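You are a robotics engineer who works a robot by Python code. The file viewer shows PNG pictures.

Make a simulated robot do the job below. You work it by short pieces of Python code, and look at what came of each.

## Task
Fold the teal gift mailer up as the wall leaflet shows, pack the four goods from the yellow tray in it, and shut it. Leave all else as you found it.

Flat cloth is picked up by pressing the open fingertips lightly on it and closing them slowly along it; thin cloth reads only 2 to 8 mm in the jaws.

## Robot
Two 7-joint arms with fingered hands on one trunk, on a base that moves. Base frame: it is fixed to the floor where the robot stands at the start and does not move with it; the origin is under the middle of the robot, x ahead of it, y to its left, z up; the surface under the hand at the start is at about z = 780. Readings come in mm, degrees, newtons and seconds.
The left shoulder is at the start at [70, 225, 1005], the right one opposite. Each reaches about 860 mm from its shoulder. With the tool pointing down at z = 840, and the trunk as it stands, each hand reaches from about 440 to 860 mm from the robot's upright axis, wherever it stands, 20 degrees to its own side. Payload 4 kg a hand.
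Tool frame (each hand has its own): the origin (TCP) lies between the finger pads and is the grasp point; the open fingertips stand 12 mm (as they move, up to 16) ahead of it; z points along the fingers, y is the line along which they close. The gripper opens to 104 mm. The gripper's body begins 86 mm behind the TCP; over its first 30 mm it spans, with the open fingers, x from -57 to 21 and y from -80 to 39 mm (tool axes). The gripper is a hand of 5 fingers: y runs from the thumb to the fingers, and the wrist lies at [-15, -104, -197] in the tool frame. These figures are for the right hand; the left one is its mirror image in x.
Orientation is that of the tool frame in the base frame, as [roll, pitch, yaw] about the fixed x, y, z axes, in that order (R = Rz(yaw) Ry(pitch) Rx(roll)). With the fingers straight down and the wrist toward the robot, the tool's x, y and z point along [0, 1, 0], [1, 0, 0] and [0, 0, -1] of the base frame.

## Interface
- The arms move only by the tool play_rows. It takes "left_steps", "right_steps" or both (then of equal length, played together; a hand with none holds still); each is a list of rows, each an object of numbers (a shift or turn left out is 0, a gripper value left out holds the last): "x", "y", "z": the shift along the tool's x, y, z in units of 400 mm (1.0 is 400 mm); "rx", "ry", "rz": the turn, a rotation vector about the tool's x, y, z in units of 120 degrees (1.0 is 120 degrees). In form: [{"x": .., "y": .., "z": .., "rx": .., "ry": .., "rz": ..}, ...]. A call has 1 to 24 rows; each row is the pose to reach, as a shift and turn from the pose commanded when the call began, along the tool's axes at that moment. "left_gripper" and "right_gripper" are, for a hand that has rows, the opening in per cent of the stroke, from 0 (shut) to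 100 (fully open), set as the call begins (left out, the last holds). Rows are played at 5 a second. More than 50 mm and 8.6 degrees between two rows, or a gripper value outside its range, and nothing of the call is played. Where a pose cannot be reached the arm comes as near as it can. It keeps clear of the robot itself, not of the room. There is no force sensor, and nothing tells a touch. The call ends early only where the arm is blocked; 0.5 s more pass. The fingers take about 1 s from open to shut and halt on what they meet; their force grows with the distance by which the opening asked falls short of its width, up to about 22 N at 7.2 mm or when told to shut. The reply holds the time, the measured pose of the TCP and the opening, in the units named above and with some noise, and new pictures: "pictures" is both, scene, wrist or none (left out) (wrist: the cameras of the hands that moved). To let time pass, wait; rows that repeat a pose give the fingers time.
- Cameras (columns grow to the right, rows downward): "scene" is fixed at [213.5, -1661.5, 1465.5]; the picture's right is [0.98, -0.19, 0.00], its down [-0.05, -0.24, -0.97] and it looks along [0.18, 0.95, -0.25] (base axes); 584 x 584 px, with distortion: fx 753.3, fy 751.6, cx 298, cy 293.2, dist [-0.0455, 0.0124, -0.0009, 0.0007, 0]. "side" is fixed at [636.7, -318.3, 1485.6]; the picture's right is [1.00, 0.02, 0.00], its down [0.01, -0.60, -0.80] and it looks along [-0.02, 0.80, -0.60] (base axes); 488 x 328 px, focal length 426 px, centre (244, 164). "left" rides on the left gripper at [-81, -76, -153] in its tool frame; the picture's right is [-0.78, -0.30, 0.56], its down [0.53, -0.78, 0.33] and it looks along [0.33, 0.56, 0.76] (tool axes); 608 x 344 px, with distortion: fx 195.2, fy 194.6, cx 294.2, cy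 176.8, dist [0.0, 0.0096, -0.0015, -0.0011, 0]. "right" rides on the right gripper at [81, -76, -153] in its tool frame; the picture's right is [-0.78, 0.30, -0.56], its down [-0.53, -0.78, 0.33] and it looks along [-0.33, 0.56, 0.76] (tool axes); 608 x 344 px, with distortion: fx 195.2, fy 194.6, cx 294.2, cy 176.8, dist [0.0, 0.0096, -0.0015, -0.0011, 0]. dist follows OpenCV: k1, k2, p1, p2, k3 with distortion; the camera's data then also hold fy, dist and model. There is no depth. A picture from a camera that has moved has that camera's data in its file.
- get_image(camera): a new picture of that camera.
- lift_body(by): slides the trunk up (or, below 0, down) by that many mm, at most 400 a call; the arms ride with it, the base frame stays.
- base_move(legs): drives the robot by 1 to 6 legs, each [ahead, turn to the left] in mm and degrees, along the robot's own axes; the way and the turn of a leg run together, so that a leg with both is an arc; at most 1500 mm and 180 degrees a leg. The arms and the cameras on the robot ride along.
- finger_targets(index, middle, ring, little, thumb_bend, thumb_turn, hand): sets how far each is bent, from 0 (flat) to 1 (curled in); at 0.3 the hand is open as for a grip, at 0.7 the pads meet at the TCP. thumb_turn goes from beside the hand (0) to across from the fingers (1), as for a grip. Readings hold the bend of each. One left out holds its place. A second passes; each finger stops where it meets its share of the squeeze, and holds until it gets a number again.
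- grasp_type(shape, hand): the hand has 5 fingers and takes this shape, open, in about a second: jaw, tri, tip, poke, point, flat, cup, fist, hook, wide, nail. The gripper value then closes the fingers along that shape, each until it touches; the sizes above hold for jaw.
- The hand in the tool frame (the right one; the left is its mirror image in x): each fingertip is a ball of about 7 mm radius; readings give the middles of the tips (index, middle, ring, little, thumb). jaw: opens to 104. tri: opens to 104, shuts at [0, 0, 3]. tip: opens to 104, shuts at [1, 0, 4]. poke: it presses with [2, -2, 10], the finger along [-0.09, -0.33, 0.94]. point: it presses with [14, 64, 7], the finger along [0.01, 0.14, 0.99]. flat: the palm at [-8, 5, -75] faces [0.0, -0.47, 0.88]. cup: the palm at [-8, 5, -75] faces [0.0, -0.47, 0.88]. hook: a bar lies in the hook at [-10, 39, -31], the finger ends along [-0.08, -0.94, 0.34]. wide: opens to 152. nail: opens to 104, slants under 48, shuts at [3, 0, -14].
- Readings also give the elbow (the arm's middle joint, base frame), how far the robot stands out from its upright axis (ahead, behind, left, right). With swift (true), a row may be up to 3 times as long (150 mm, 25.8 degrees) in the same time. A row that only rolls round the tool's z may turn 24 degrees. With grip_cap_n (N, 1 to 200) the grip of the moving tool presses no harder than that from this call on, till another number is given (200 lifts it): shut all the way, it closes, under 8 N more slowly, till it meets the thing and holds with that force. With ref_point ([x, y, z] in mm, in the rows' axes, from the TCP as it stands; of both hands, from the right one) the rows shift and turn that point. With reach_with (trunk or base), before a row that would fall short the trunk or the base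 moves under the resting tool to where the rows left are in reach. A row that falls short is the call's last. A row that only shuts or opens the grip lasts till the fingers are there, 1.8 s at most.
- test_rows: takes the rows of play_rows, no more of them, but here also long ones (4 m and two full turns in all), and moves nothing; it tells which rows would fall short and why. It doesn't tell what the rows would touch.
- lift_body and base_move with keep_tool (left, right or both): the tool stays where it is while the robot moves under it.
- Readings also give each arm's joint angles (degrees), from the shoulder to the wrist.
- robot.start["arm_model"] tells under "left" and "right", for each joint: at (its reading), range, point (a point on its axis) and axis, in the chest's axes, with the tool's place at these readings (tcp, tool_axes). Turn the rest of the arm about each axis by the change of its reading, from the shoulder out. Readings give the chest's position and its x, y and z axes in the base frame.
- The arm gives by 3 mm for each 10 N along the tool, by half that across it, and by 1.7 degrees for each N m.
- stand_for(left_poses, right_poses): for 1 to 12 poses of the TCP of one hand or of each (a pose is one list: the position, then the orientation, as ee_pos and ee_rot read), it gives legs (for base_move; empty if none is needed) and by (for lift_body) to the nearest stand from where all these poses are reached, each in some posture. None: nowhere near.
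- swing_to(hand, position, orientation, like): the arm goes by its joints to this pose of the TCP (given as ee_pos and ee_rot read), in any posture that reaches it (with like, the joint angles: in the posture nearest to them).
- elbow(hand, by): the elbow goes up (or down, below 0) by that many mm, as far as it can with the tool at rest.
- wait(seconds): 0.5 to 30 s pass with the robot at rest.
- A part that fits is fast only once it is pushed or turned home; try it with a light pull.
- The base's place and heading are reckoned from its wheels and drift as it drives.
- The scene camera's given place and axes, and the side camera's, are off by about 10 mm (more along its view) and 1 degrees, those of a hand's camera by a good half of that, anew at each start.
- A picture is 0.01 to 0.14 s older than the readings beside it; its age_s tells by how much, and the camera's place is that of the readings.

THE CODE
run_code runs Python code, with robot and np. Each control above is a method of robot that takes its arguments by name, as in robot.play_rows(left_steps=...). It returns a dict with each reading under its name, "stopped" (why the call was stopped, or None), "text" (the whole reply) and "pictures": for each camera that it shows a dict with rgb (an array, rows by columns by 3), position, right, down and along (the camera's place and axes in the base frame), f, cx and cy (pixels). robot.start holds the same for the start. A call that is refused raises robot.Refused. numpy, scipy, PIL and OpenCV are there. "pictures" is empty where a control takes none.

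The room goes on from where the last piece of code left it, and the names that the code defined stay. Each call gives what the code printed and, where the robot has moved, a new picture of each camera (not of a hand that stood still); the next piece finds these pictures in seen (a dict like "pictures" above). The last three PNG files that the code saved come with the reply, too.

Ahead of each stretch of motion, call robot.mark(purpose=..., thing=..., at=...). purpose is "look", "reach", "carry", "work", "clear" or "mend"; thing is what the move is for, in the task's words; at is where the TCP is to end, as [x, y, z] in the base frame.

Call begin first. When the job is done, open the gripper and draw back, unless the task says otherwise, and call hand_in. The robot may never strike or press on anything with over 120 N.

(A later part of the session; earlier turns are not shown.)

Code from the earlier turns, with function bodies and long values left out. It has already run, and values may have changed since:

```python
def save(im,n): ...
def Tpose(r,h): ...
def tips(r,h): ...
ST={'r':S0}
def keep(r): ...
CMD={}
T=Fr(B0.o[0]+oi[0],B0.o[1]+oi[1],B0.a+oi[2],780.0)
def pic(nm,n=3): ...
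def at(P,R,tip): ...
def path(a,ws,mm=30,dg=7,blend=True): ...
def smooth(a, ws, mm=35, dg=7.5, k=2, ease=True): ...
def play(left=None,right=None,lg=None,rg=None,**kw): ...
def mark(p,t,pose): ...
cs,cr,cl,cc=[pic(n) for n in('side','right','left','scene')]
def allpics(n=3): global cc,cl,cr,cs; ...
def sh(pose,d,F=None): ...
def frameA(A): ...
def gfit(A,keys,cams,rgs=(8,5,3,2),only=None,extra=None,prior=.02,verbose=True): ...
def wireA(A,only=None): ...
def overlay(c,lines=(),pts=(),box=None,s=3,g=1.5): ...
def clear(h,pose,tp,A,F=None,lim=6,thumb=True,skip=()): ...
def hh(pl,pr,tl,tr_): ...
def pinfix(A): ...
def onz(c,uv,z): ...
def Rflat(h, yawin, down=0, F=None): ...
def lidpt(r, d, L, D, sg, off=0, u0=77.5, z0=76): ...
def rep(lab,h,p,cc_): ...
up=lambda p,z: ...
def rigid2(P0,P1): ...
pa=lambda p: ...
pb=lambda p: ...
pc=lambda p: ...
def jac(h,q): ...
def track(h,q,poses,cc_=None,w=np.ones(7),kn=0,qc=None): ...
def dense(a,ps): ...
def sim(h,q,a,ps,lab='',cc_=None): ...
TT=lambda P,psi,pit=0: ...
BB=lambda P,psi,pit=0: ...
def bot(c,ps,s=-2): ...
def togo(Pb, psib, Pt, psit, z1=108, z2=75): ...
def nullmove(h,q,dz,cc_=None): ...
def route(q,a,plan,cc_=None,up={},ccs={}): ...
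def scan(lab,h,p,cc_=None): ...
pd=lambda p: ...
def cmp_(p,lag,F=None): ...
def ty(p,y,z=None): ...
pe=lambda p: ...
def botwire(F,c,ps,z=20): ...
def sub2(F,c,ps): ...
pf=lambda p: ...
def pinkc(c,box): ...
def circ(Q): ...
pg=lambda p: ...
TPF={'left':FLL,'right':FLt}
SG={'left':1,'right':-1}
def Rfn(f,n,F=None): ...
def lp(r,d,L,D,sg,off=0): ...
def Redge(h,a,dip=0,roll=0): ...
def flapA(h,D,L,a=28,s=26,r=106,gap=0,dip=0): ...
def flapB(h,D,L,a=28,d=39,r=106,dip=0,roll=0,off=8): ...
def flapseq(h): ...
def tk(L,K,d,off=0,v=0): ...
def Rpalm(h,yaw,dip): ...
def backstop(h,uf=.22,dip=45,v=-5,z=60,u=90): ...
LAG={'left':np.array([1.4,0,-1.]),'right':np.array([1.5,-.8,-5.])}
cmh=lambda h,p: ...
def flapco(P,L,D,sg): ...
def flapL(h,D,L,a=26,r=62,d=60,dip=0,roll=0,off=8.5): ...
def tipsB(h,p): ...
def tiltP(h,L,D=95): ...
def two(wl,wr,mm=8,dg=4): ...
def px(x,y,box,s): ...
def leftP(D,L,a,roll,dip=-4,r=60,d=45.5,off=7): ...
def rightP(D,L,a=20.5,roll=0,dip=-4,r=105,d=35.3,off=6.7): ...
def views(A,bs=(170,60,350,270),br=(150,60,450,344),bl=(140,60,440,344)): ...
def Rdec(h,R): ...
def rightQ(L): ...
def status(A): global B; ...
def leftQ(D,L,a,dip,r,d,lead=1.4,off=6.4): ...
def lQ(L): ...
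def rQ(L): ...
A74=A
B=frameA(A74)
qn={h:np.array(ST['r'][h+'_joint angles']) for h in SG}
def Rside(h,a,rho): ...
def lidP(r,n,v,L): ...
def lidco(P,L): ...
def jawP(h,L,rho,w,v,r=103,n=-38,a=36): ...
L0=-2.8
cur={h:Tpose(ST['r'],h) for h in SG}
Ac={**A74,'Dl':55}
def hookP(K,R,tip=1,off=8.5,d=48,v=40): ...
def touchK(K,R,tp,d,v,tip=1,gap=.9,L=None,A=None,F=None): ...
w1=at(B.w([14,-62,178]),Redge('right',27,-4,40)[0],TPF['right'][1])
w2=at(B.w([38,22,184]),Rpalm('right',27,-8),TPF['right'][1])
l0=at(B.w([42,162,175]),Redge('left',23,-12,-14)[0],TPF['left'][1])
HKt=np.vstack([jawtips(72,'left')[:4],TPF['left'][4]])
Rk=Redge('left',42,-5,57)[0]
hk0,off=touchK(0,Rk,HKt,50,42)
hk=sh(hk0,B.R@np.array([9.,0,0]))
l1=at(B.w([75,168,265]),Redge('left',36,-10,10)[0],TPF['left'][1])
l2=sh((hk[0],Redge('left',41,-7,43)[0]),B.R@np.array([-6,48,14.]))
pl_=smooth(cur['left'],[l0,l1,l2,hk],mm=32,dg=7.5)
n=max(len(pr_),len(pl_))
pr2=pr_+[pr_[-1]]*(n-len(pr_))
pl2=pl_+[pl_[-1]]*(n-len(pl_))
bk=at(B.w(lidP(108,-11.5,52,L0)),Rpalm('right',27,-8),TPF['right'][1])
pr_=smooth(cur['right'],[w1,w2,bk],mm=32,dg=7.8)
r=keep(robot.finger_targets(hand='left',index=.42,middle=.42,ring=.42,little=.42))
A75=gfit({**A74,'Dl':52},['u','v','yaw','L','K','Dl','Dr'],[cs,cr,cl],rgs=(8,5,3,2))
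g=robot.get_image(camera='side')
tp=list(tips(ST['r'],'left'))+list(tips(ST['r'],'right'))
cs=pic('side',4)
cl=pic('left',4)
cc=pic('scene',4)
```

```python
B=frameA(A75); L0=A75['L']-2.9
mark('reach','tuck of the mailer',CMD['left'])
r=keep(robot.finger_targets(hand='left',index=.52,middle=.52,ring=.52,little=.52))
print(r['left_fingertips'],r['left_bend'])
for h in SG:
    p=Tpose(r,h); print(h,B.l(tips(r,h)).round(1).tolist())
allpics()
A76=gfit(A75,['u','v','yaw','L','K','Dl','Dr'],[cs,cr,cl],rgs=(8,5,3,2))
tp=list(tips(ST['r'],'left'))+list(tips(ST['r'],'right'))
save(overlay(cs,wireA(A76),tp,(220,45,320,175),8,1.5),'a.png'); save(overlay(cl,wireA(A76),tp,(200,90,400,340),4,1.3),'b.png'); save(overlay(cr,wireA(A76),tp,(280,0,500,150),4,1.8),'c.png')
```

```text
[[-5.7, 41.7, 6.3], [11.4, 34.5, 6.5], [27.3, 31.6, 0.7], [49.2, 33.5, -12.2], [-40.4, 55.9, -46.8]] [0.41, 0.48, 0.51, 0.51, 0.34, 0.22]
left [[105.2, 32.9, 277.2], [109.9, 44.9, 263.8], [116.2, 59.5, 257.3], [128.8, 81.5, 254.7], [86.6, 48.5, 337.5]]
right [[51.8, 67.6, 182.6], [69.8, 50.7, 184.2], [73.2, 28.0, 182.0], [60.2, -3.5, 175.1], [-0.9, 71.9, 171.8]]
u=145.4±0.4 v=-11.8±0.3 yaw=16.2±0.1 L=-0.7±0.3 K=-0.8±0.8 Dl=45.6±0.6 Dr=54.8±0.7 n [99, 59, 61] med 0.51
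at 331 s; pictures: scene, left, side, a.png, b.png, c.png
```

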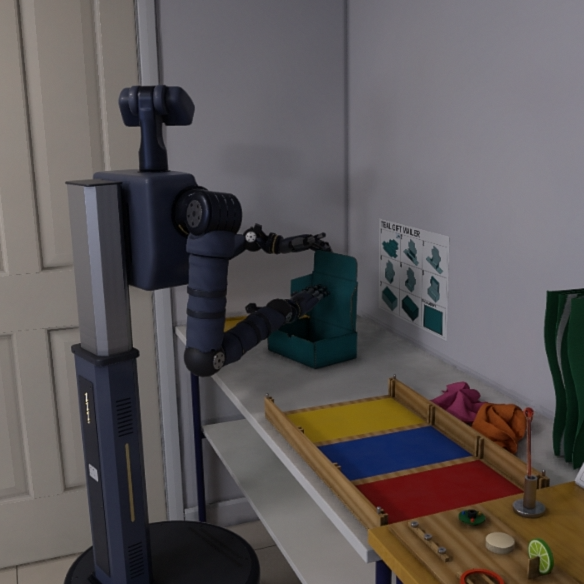

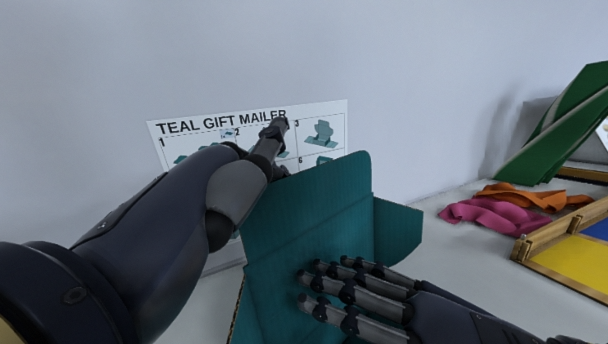

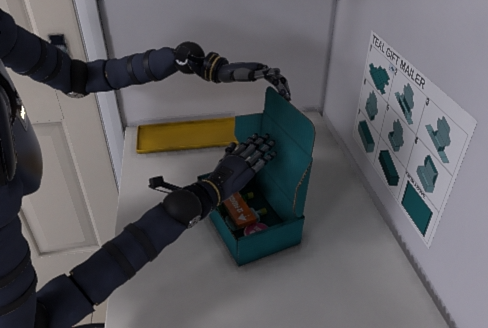

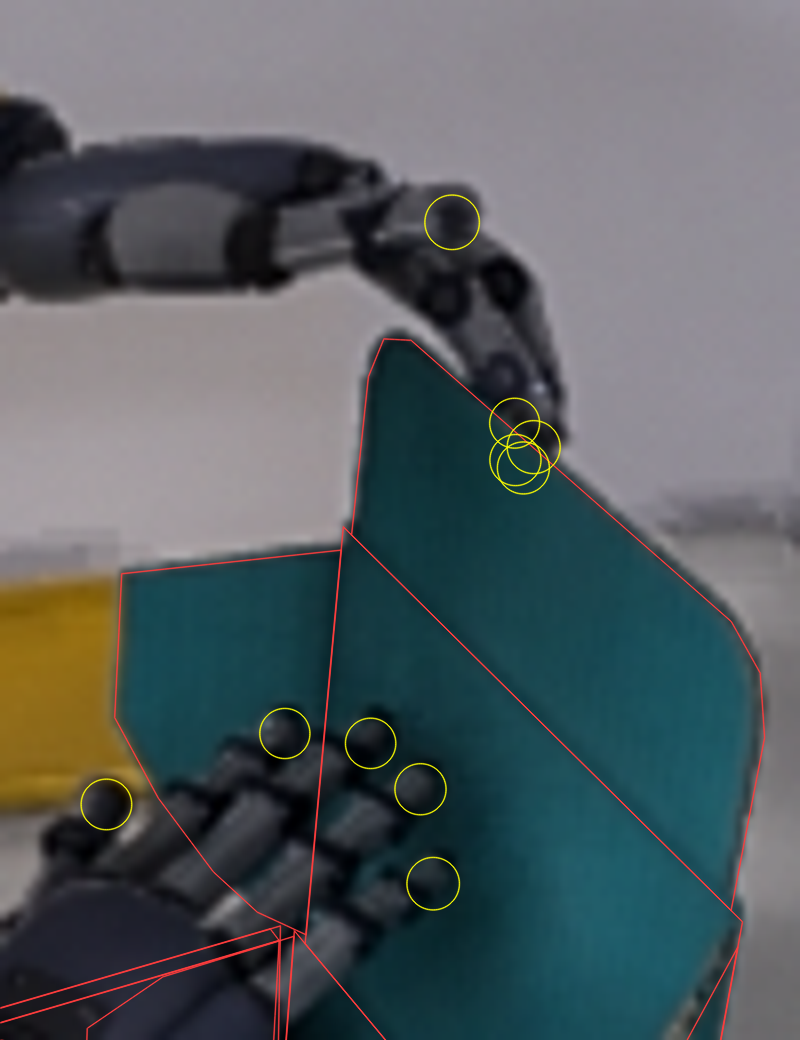

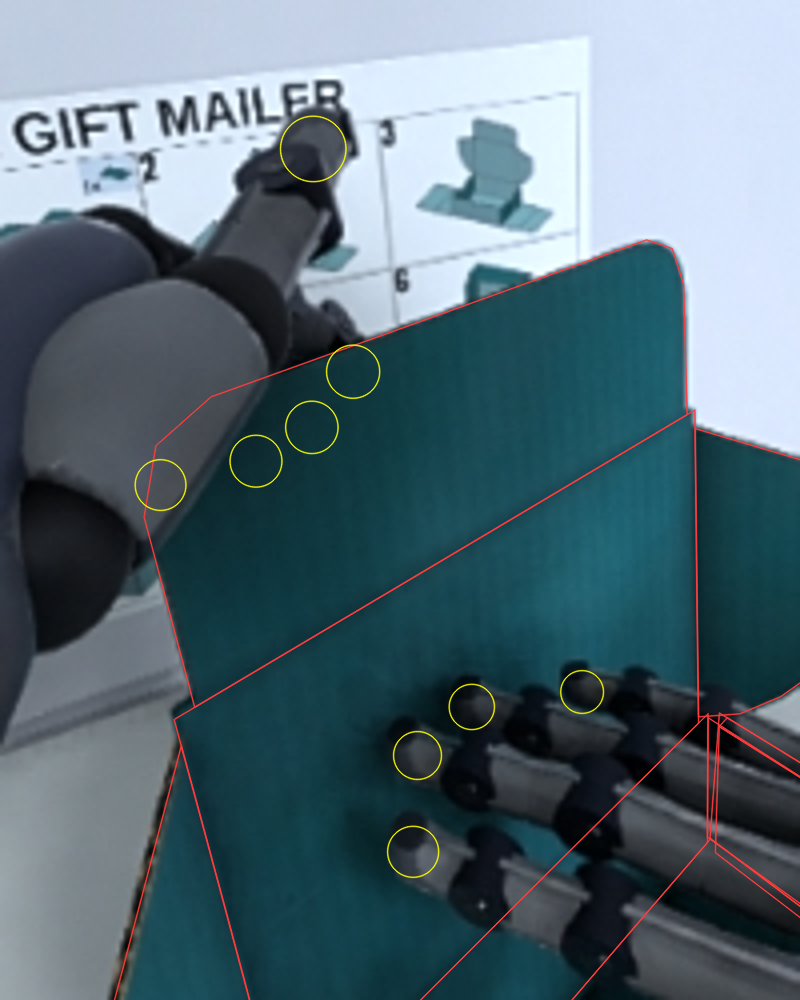

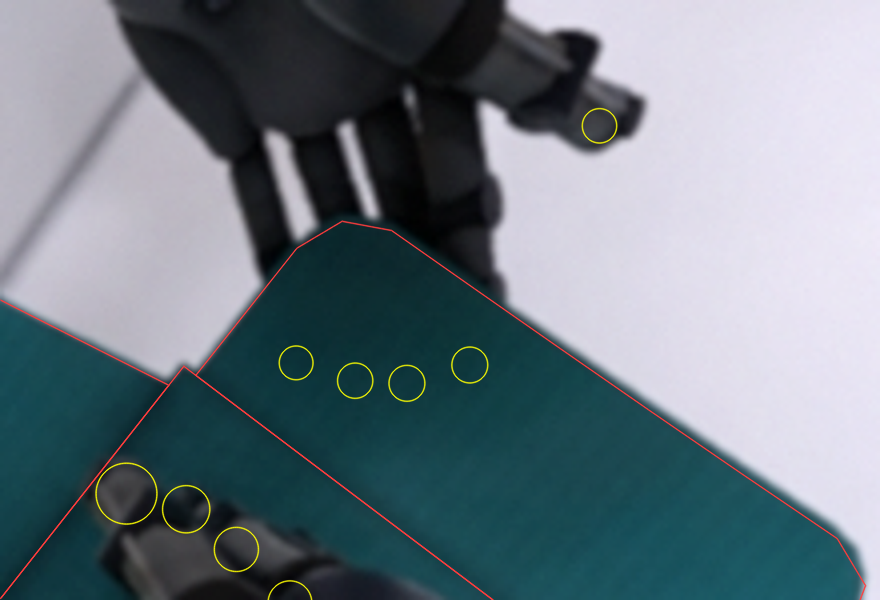

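```python
HKt=np.array(ST['r']['left_fingertips']); HKt[0]=[-5.7,36,5.5]
for h in SG: LAG[h]=Tpose(ST['r'],h)[0]-CMD[h][0]
Rk=CMD['left'][1]; L0=-1.5
W=[]
for K in(15,30,45,60,75):
    p,off=touchK(K,Rk,HKt,45+K*.12,45,A=A76); W.append(p); print(K,off,clear('left',p,HKt,{**A76,'K':K,'L':L0+2.9},lim=6),B.l(HKt@p[1].T+p[0])[:4].round().tolist())
rows=path(CMD['left'],[cmh('left',p) for p in W],12,5); print(len(rows))
mark('work','tuck of the mailer',W[-1])
r=play(rows)
print(r['left_fingertips'],r['left_bend'])
allpics()
A77=gfit({**A76,'K':72,'L':2},['u','v','yaw','L','K','Dl','Dr'],[cs,cr,cl],rgs=(10,8,5,3,2))
views(A77,(170,40,350,280),(150,0,500,300),(150,60,500,344))
```

```text
15 14.5 ['K:i8 1'] [[77.0, 35.0, 281.0], [86.0, 45.0, 270.0], [93.0, 60.0, 263.0], [105.0, 82.0, 261.0]]
30 11.25 ['K:i8 1'] [[60.0, 35.0, 280.0], [70.0, 45.0, 269.0], [76.0, 60.0, 263.0], [89.0, 82.0, 260.0]]
45 8.25 ['K:m8 1'] [[45.0, 35.0, 274.0], [54.0, 45.0, 263.0], [61.0, 60.0, 257.0], [73.0, 82.0, 254.0]]
60 10.75 ['K:r8 1'] [[35.0, 35.0, 268.0], [44.0, 45.0, 257.0], [50.0, 60.0, 251.0], [63.0, 82.0, 248.0]]
75 13.25 ['K:r8 1'] [[26.0, 35.0, 260.0], [35.0, 45.0, 249.0], [41.0, 60.0, 243.0], [54.0, 82.0, 240.0]]
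10
[[-6.5, 29.3, 5.5], [10.5, 30.3, 3.6], [28.0, 30.9, -0.2], [48.7, 32.0, -11.3], [-40.4, 55.9, -46.8]] [0.52, 0.53, 0.52, 0.52, 0.34, 0.22]
u=169.1±0.4 v=-8.4±0.4 yaw=19.6±0.2 L=13.2±0.4 K=49.1±1.0 Dl=36.2±0.9 Dr=60.9±1.0 n [72, 24, 34] med 0.42
at 334 s; pictures: scene, left, side, a.png, b.png, c.png
```

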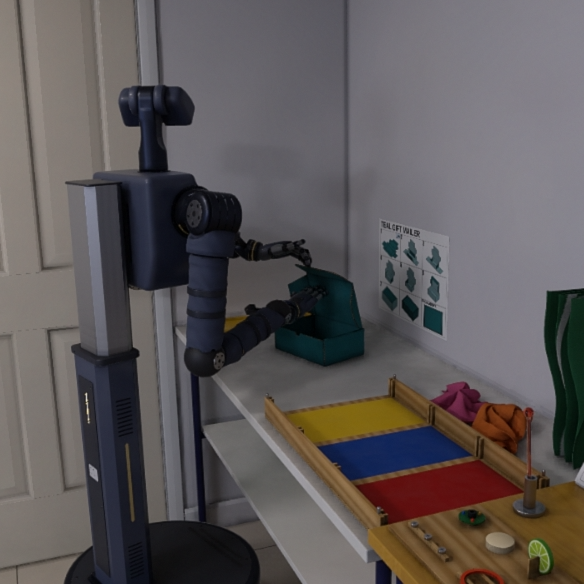

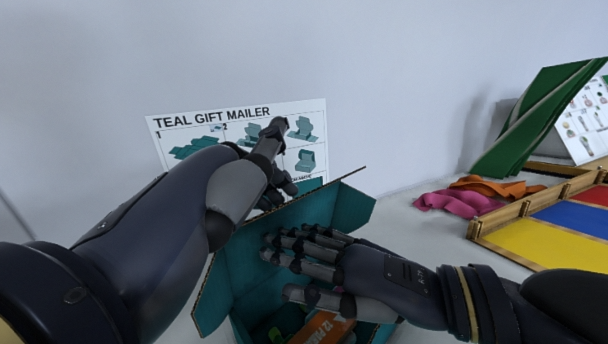

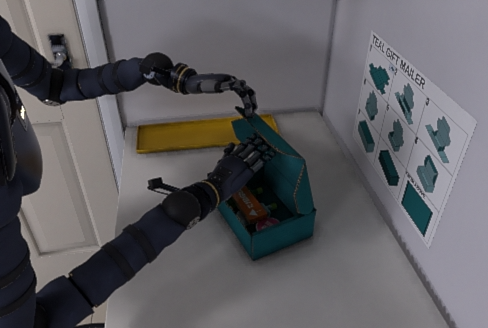

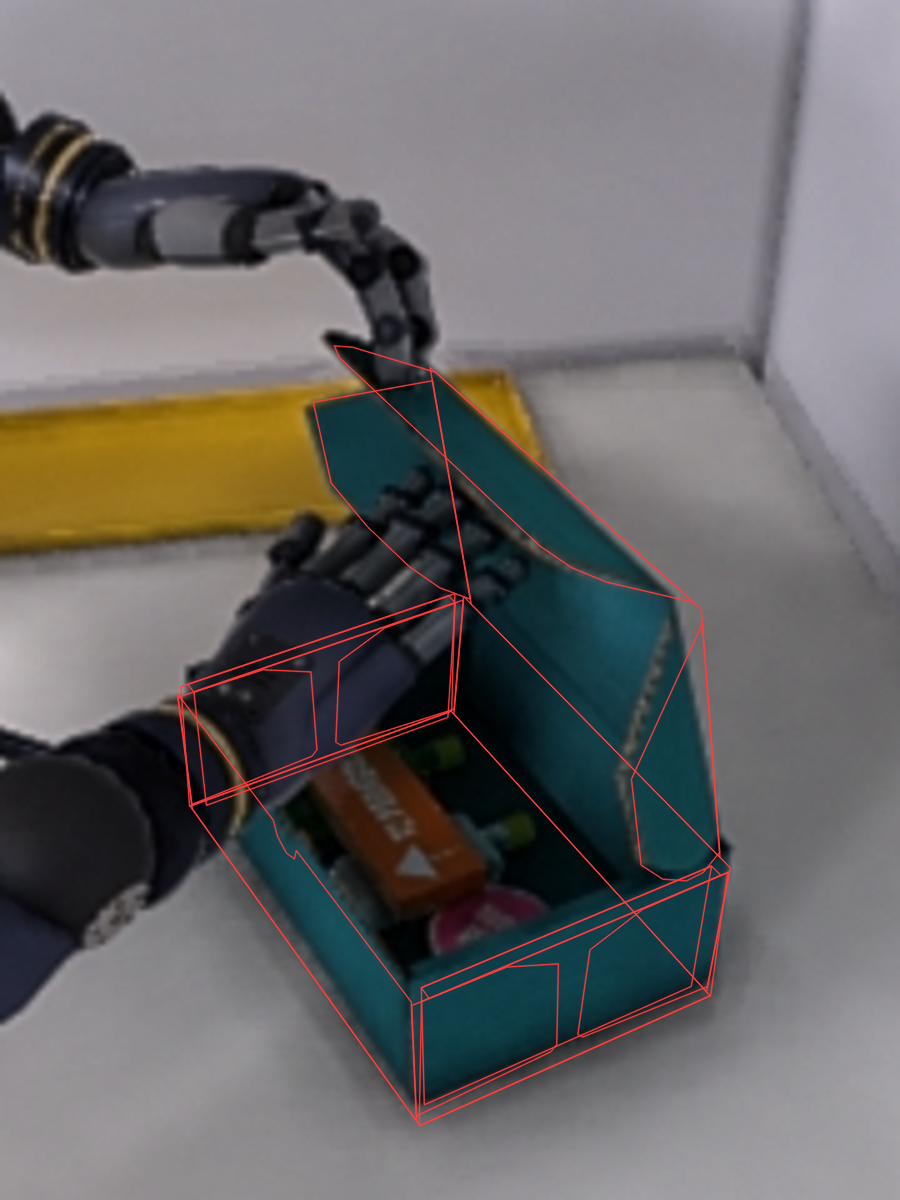

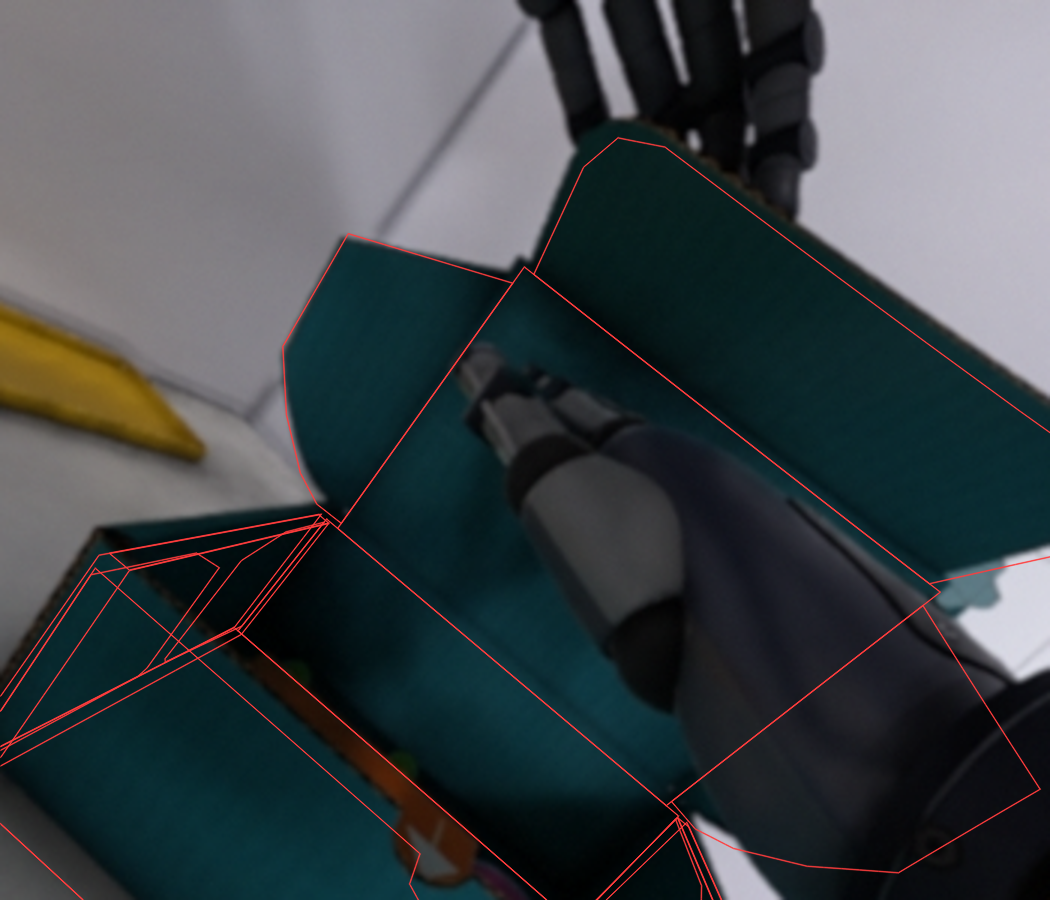

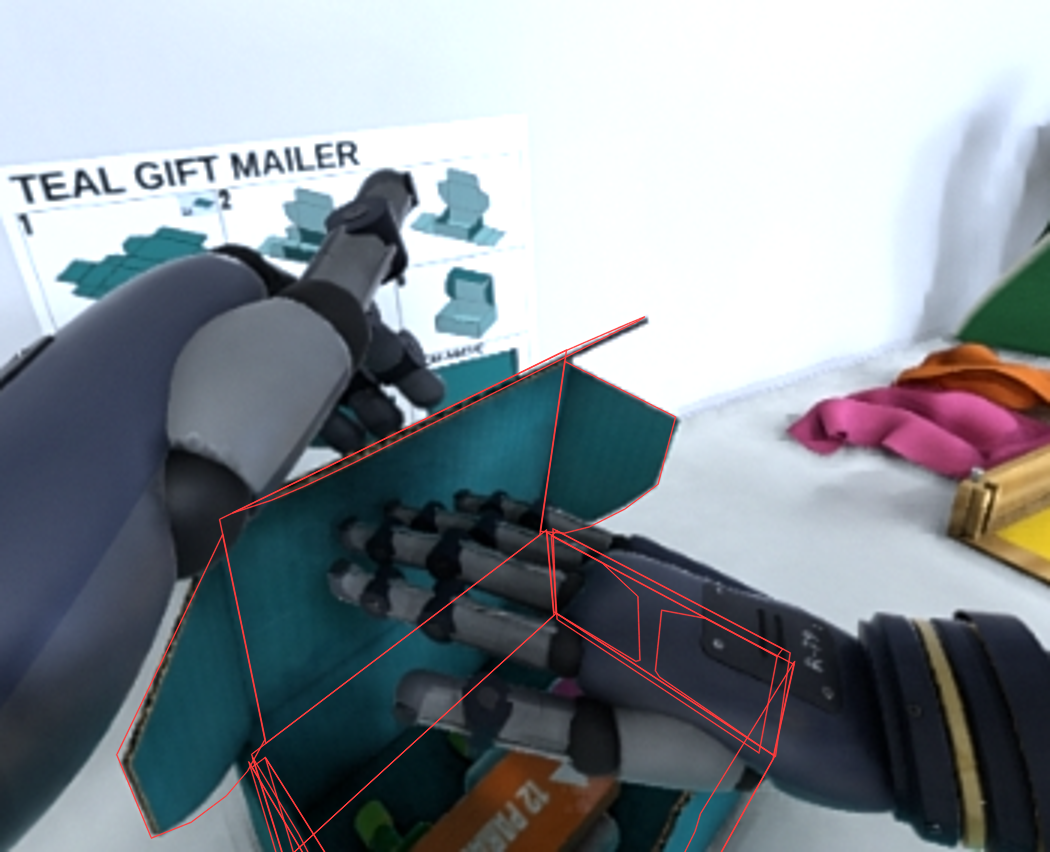

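```python
for u,v,yaw,L,K in [(174,0,18,18,45),(172,-2,17,20,42),(176,2,19,16,50)]:
    A=gfit({**A76,'u':u,'v':v,'yaw':yaw,'L':L,'K':K},['u','v','yaw','L','K','Dl','Dr'],[cs,cr,cl],rgs=(10,8,5,3,2))
A77=A
views(A77,(170,40,350,280),(150,0,500,300),(150,60,500,344))
F=frameA(A77); Lw=A77['L']-2.9
print(lidco(F.l(tips(ST['r'],'right')),Lw).round(1))
def tkco(P,L,K):
    o=tk(L,K,0); ed=tk(L,K,1)-o; en=tk(L,K,0,1)-o; return np.c_[(P-o)@ed,(P-o)@en,P[:,1]]
print(tkco(F.l(tips(ST['r'],'left')),Lw,A77['K']).round(1))
for h in SG: print(h,'lag',(F.R.T@(Tpose(ST['r'],h)[0]-CMD[h][0])).round(1))
```

```text
u=169.1±0.4 v=-8.3±0.4 yaw=19.6±0.2 L=13.3±0.4 K=48.9±1.0 Dl=36.0±0.9 Dr=60.7±1.0 n [72, 26, 34] med 0.41
u=169.1±0.4 v=-8.3±0.4 yaw=19.6±0.2 L=13.2±0.4 K=49.1±1.0 Dl=36.1±0.9 Dr=60.8±1.0 n [72, 25, 35] med 0.38
u=169.1±0.4 v=-8.4±0.4 yaw=19.6±0.2 L=13.3±0.4 K=48.9±1.0 Dl=35.9±0.9 Dr=60.8±1.0 n [72, 26, 34] med 0.4
[[113.7 -29.6  70.9]
 [111.8 -11.2  54.1]
 [108.6 -12.3  30.9]
 [105.9 -26.5  -0.6]
 [111.7 -83.1  78.2]]
[[ 67.6   8.6  42.5]
 [ 54.1   8.   53. ]
 [ 41.    7.9  65.3]
 [ 28.3  11.2  84.8]
 [108.3  61.3  55.3]]
left lag [0.3 0.2 3.2]
right lag [-2.   0.1 -5.1]
at 334 s; pictures: a.png, b.png, c.png
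```

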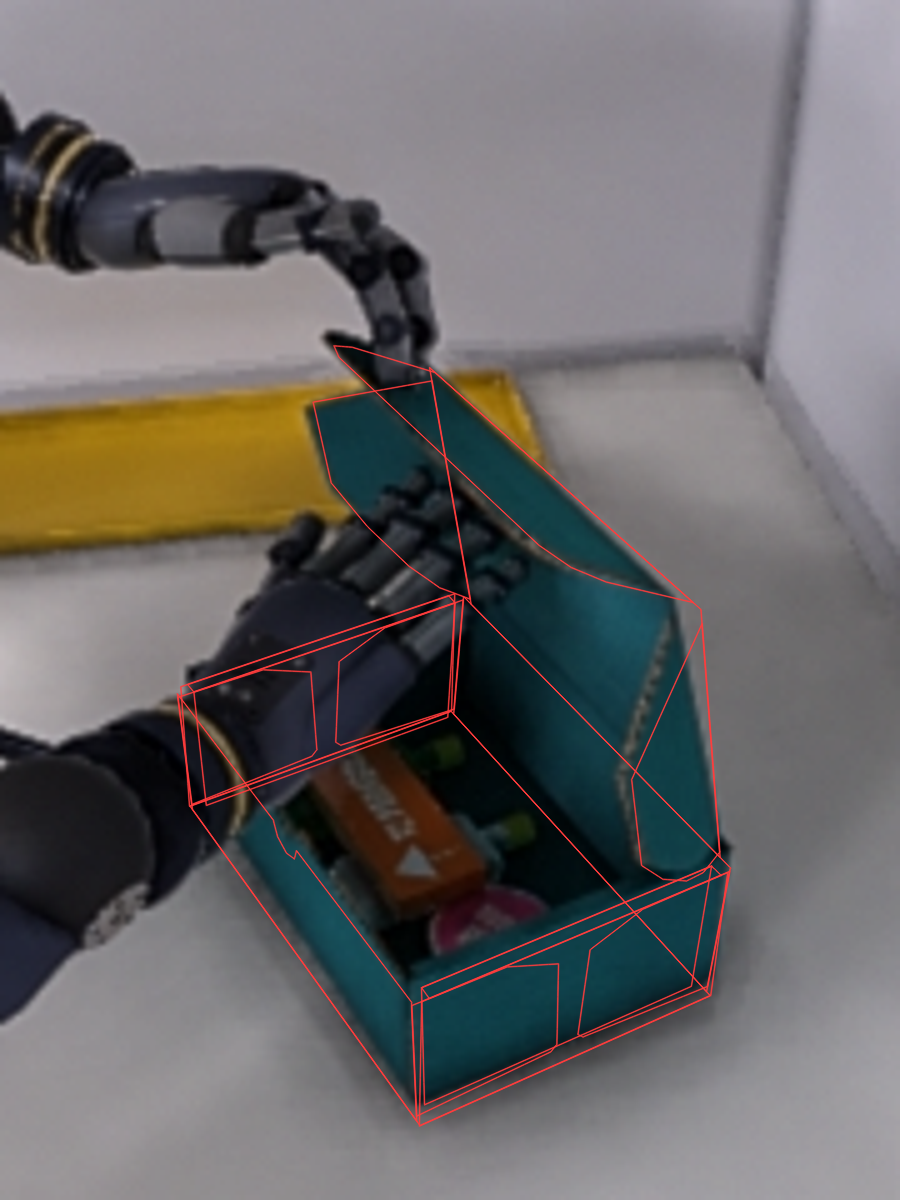

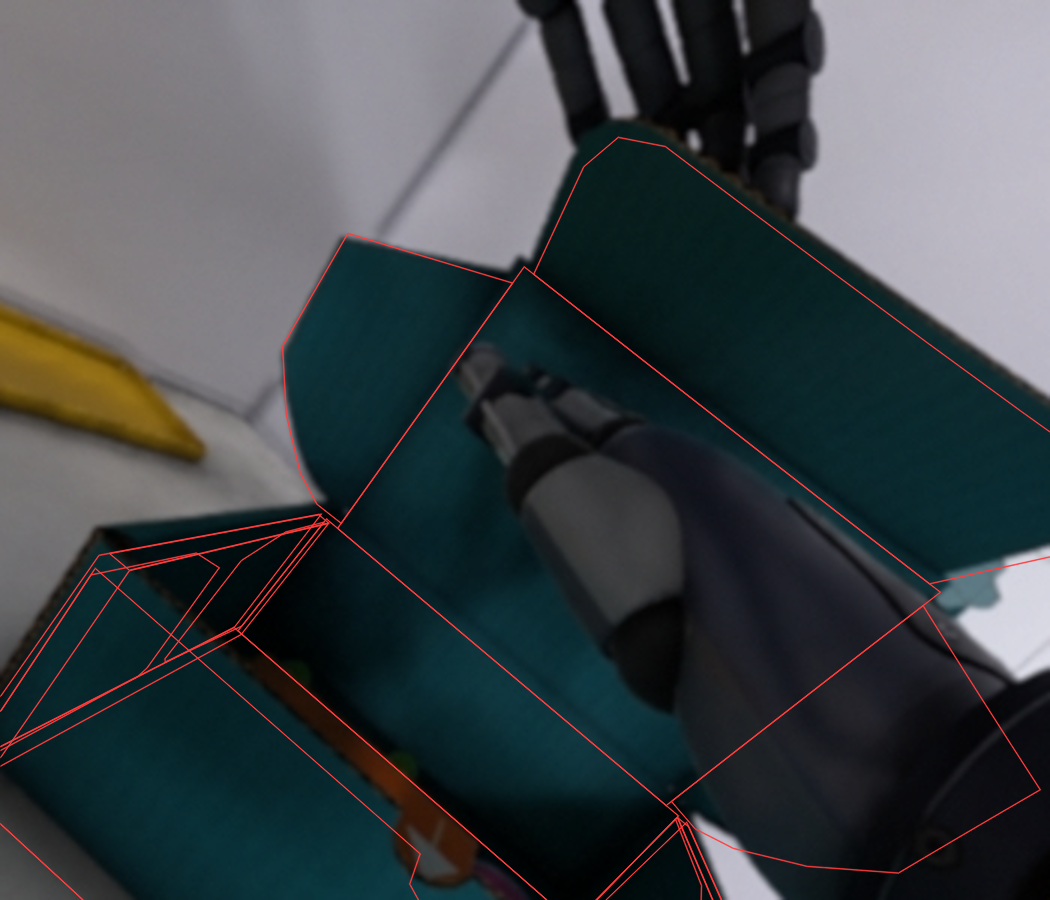

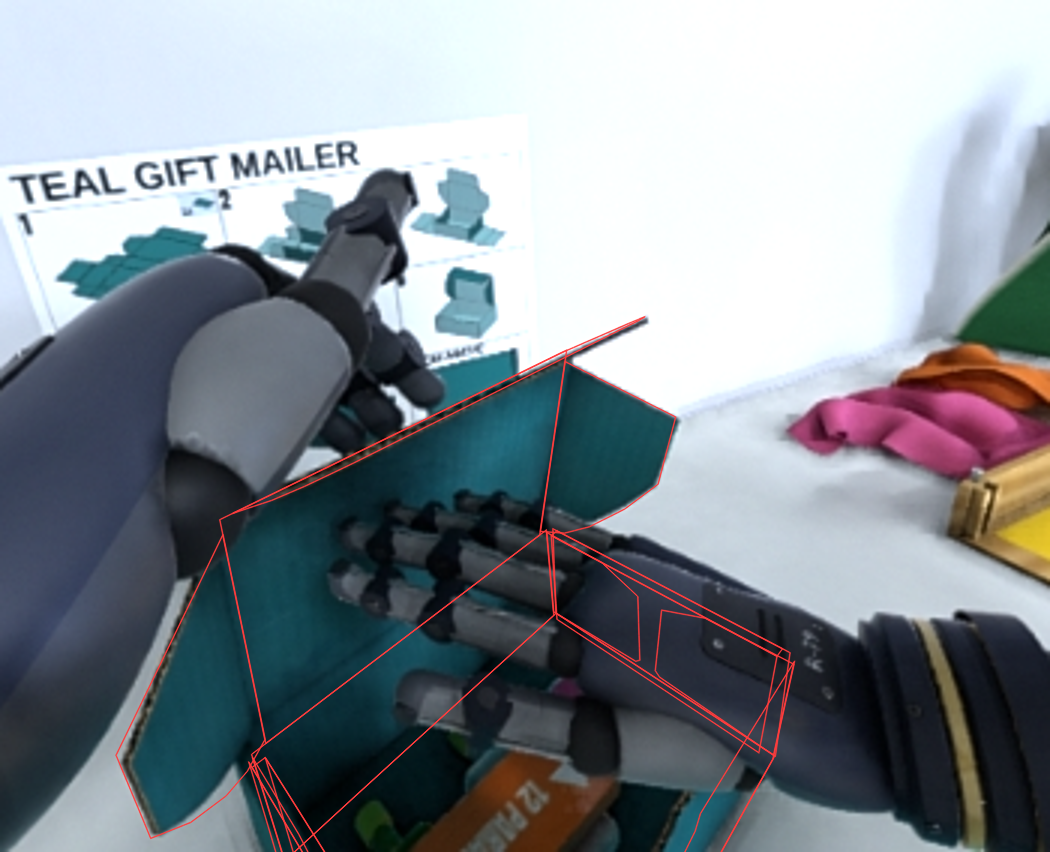

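```python
for t0 in(0,4,-4):
  for u,v,yaw,L,K in [(174,-2,18,18,45),(170,-4,17,22,45)]:
    A=gfit({**A76,'u':u,'v':v,'yaw':yaw,'L':L,'K':K,'tilt':t0,'roll':0,'z':0},['u','v','yaw','tilt','roll','z','L','K','Dl','Dr'],[cs,cr,cl],rgs=(10,8,5,3,2))
save(overlay(cs,[],[],(190,90,330,270),6,1.7),'a.png'); save(overlay(cc,[],[],(255,235,385,375),7,2.0),'b.png'); save(overlay(cr,[],[],(60,0,560,344),2.4,2),'c.png')
```

```text
u=183.8±1.2 v=2.4±0.5 yaw=17.5±0.2 tilt=7.3±0.5 roll=2.4±0.2 z=-48.6±3.9 L=10.2±0.6 K=41.6±0.9 Dl=45.0±0.6 Dr=54.1±0.9 n [79, 30, 46] med 0.32
u=184.5±1.1 v=2.9±0.4 yaw=17.2±0.2 tilt=7.7±0.5 roll=2.4±0.2 z=-51.7±3.8 L=9.5±0.6 K=91.2±0.5 Dl=45.7±0.6 Dr=53.6±0.8 n [81, 22, 54] med 0.33
u=184.0±1.2 v=2.4±0.5 yaw=17.5±0.2 tilt=7.3±0.6 roll=2.4±0.2 z=-49.0±4.0 L=10.2±0.6 K=41.5±0.9 Dl=45.0±0.6 Dr=54.1±0.9 n [78, 30, 46] med 0.31
u=184.4±1.1 v=2.8±0.4 yaw=17.3±0.2 tilt=7.6±0.5 roll=2.4±0.2 z=-50.9±3.9 L=9.7±0.6 K=94.9±0.4 Dl=45.6±0.6 Dr=53.8±0.8 n [81, 25, 54] med 0.31
u=184.0±1.2 v=2.4±0.5 yaw=17.5±0.2 tilt=7.3±0.6 roll=2.4±0.2 z=-49.0±4.1 L=10.2±0.6 K=41.6±0.9 Dl=45.0±0.6 Dr=54.1±0.9 n [78, 30, 46] med 0.31
u=184.4±1.1 v=2.9±0.4 yaw=17.2±0.2 tilt=7.7±0.5 roll=2.3±0.2 z=-51.6±3.8 L=9.5±0.6 K=91.1±0.5 Dl=45.8±0.6 Dr=53.5±0.8 n [81, 22, 54] med 0.33
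at 334 s; pictures: a.png, b.png, c.png
```

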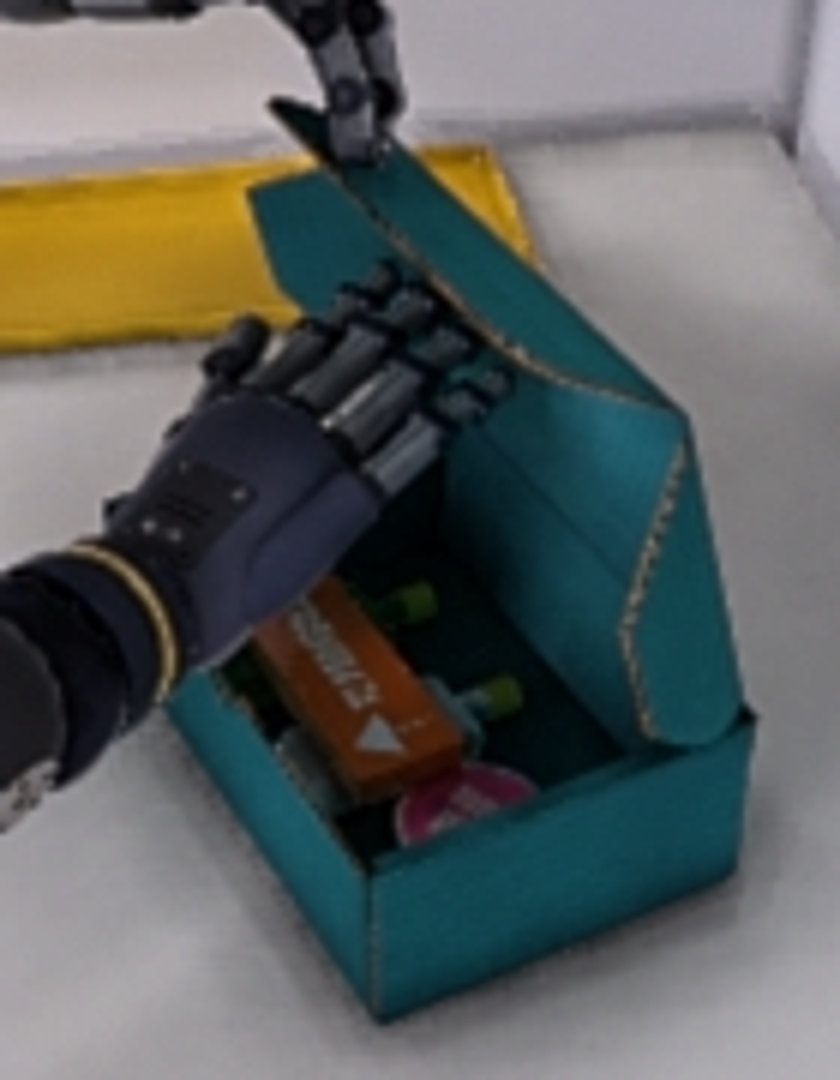

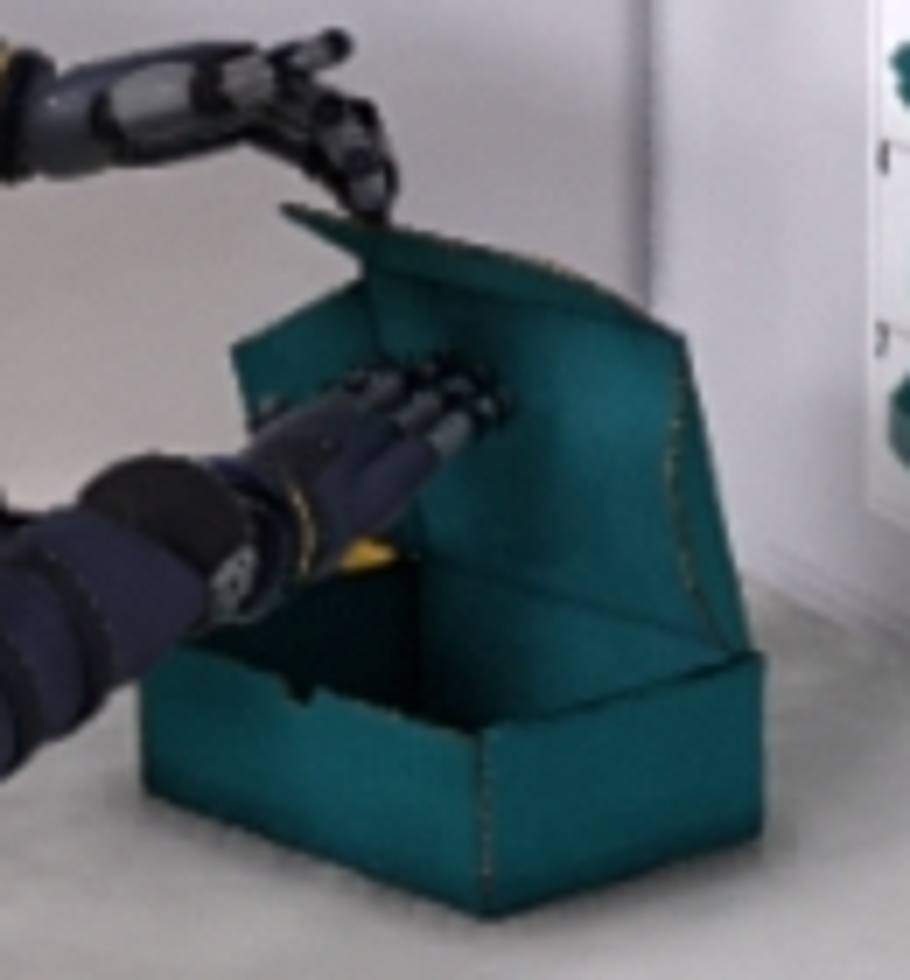

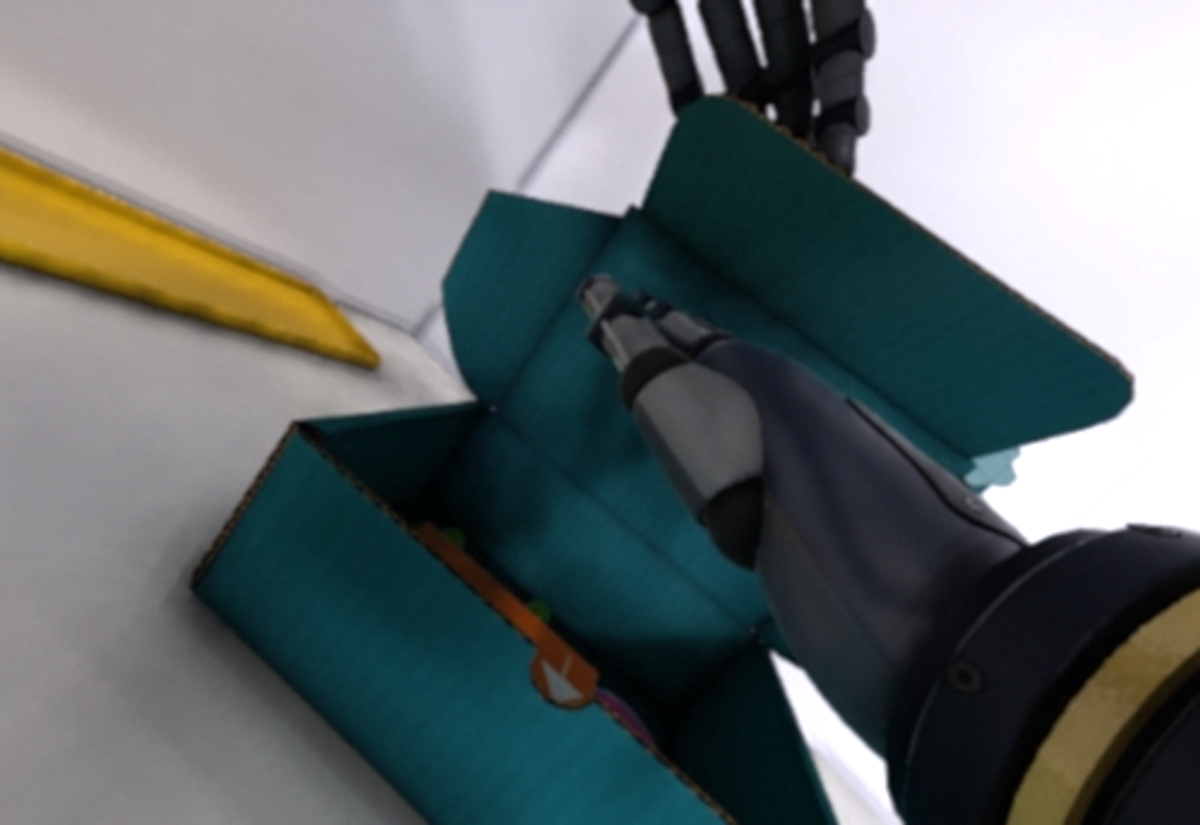

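```python
A77=gfit({**A76,'u':184,'v':2.4,'yaw':17.5,'L':10.2,'K':41.6,'tilt':7.3,'roll':2.4,'z':-49},['u','v','yaw','tilt','roll','z','L','K','Dl','Dr'],[cs,cr,cl],rgs=(4,3,2))
F=frameA(A77); Lw=A77['L']-2.9
C=np.array([[-74.7,113,0],[-74.7,-113,0],[74.7,113,0],[74.7,-113,0]]); print(T.l(F.w(C)).round(1))
print(lidco(F.l(tips(ST['r'],'right')),Lw).round(1))
print(tkco(F.l(tips(ST['r'],'left')),Lw,A77['K']).round(1))
fe=T.l(F.w(C[:2])); mid=fe.mean(0); yaw=np.degrees(np.arctan2(-(fe[0,0]-fe[1,0]),fe[0,1]-fe[1,1]))
ctr=mid[:2]+74.7*np.array([np.cos(np.radians(yaw)),np.sin(np.radians(yaw))]); print(ctr,yaw)
A78={**A77,'u':ctr[0],'v':ctr[1],'yaw':yaw,'tilt':0,'roll':0,'z':0}
views(A77,(170,40,350,280),(150,0,500,300),(150,60,500,344))
```

```text
u=184.1±1.2 v=2.5±0.5 yaw=17.5±0.2 tilt=7.4±0.6 roll=2.5±0.2 z=-49.4±4.1 L=10.1±0.6 K=41.5±0.9 Dl=45.0±0.6 Dr=54.1±0.9 n [78, 30, 46] med 0.3
[[  76.4   87.7  -14.2]
 [ 144.9 -127.6  -15. ]
 [ 217.7  132.6    4.2]
 [ 286.2  -82.8    3.3]]
[[113.5 -30.   66. ]
 [110.3 -11.3  49.8]
 [107.  -11.7  26.5]
 [105.1 -25.   -5.3]
 [115.1 -83.8  71.4]]
[[ 64.5   4.7  36.9]
 [ 51.1   4.7  47.6]
 [ 38.5   5.2  60.3]
 [ 26.5   8.8  80.2]
 [108.6  54.6  49.5]]
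[181.83072346   2.68866399] 17.650040294601997
at 334 s; pictures: a.png, b.png, c.png
```

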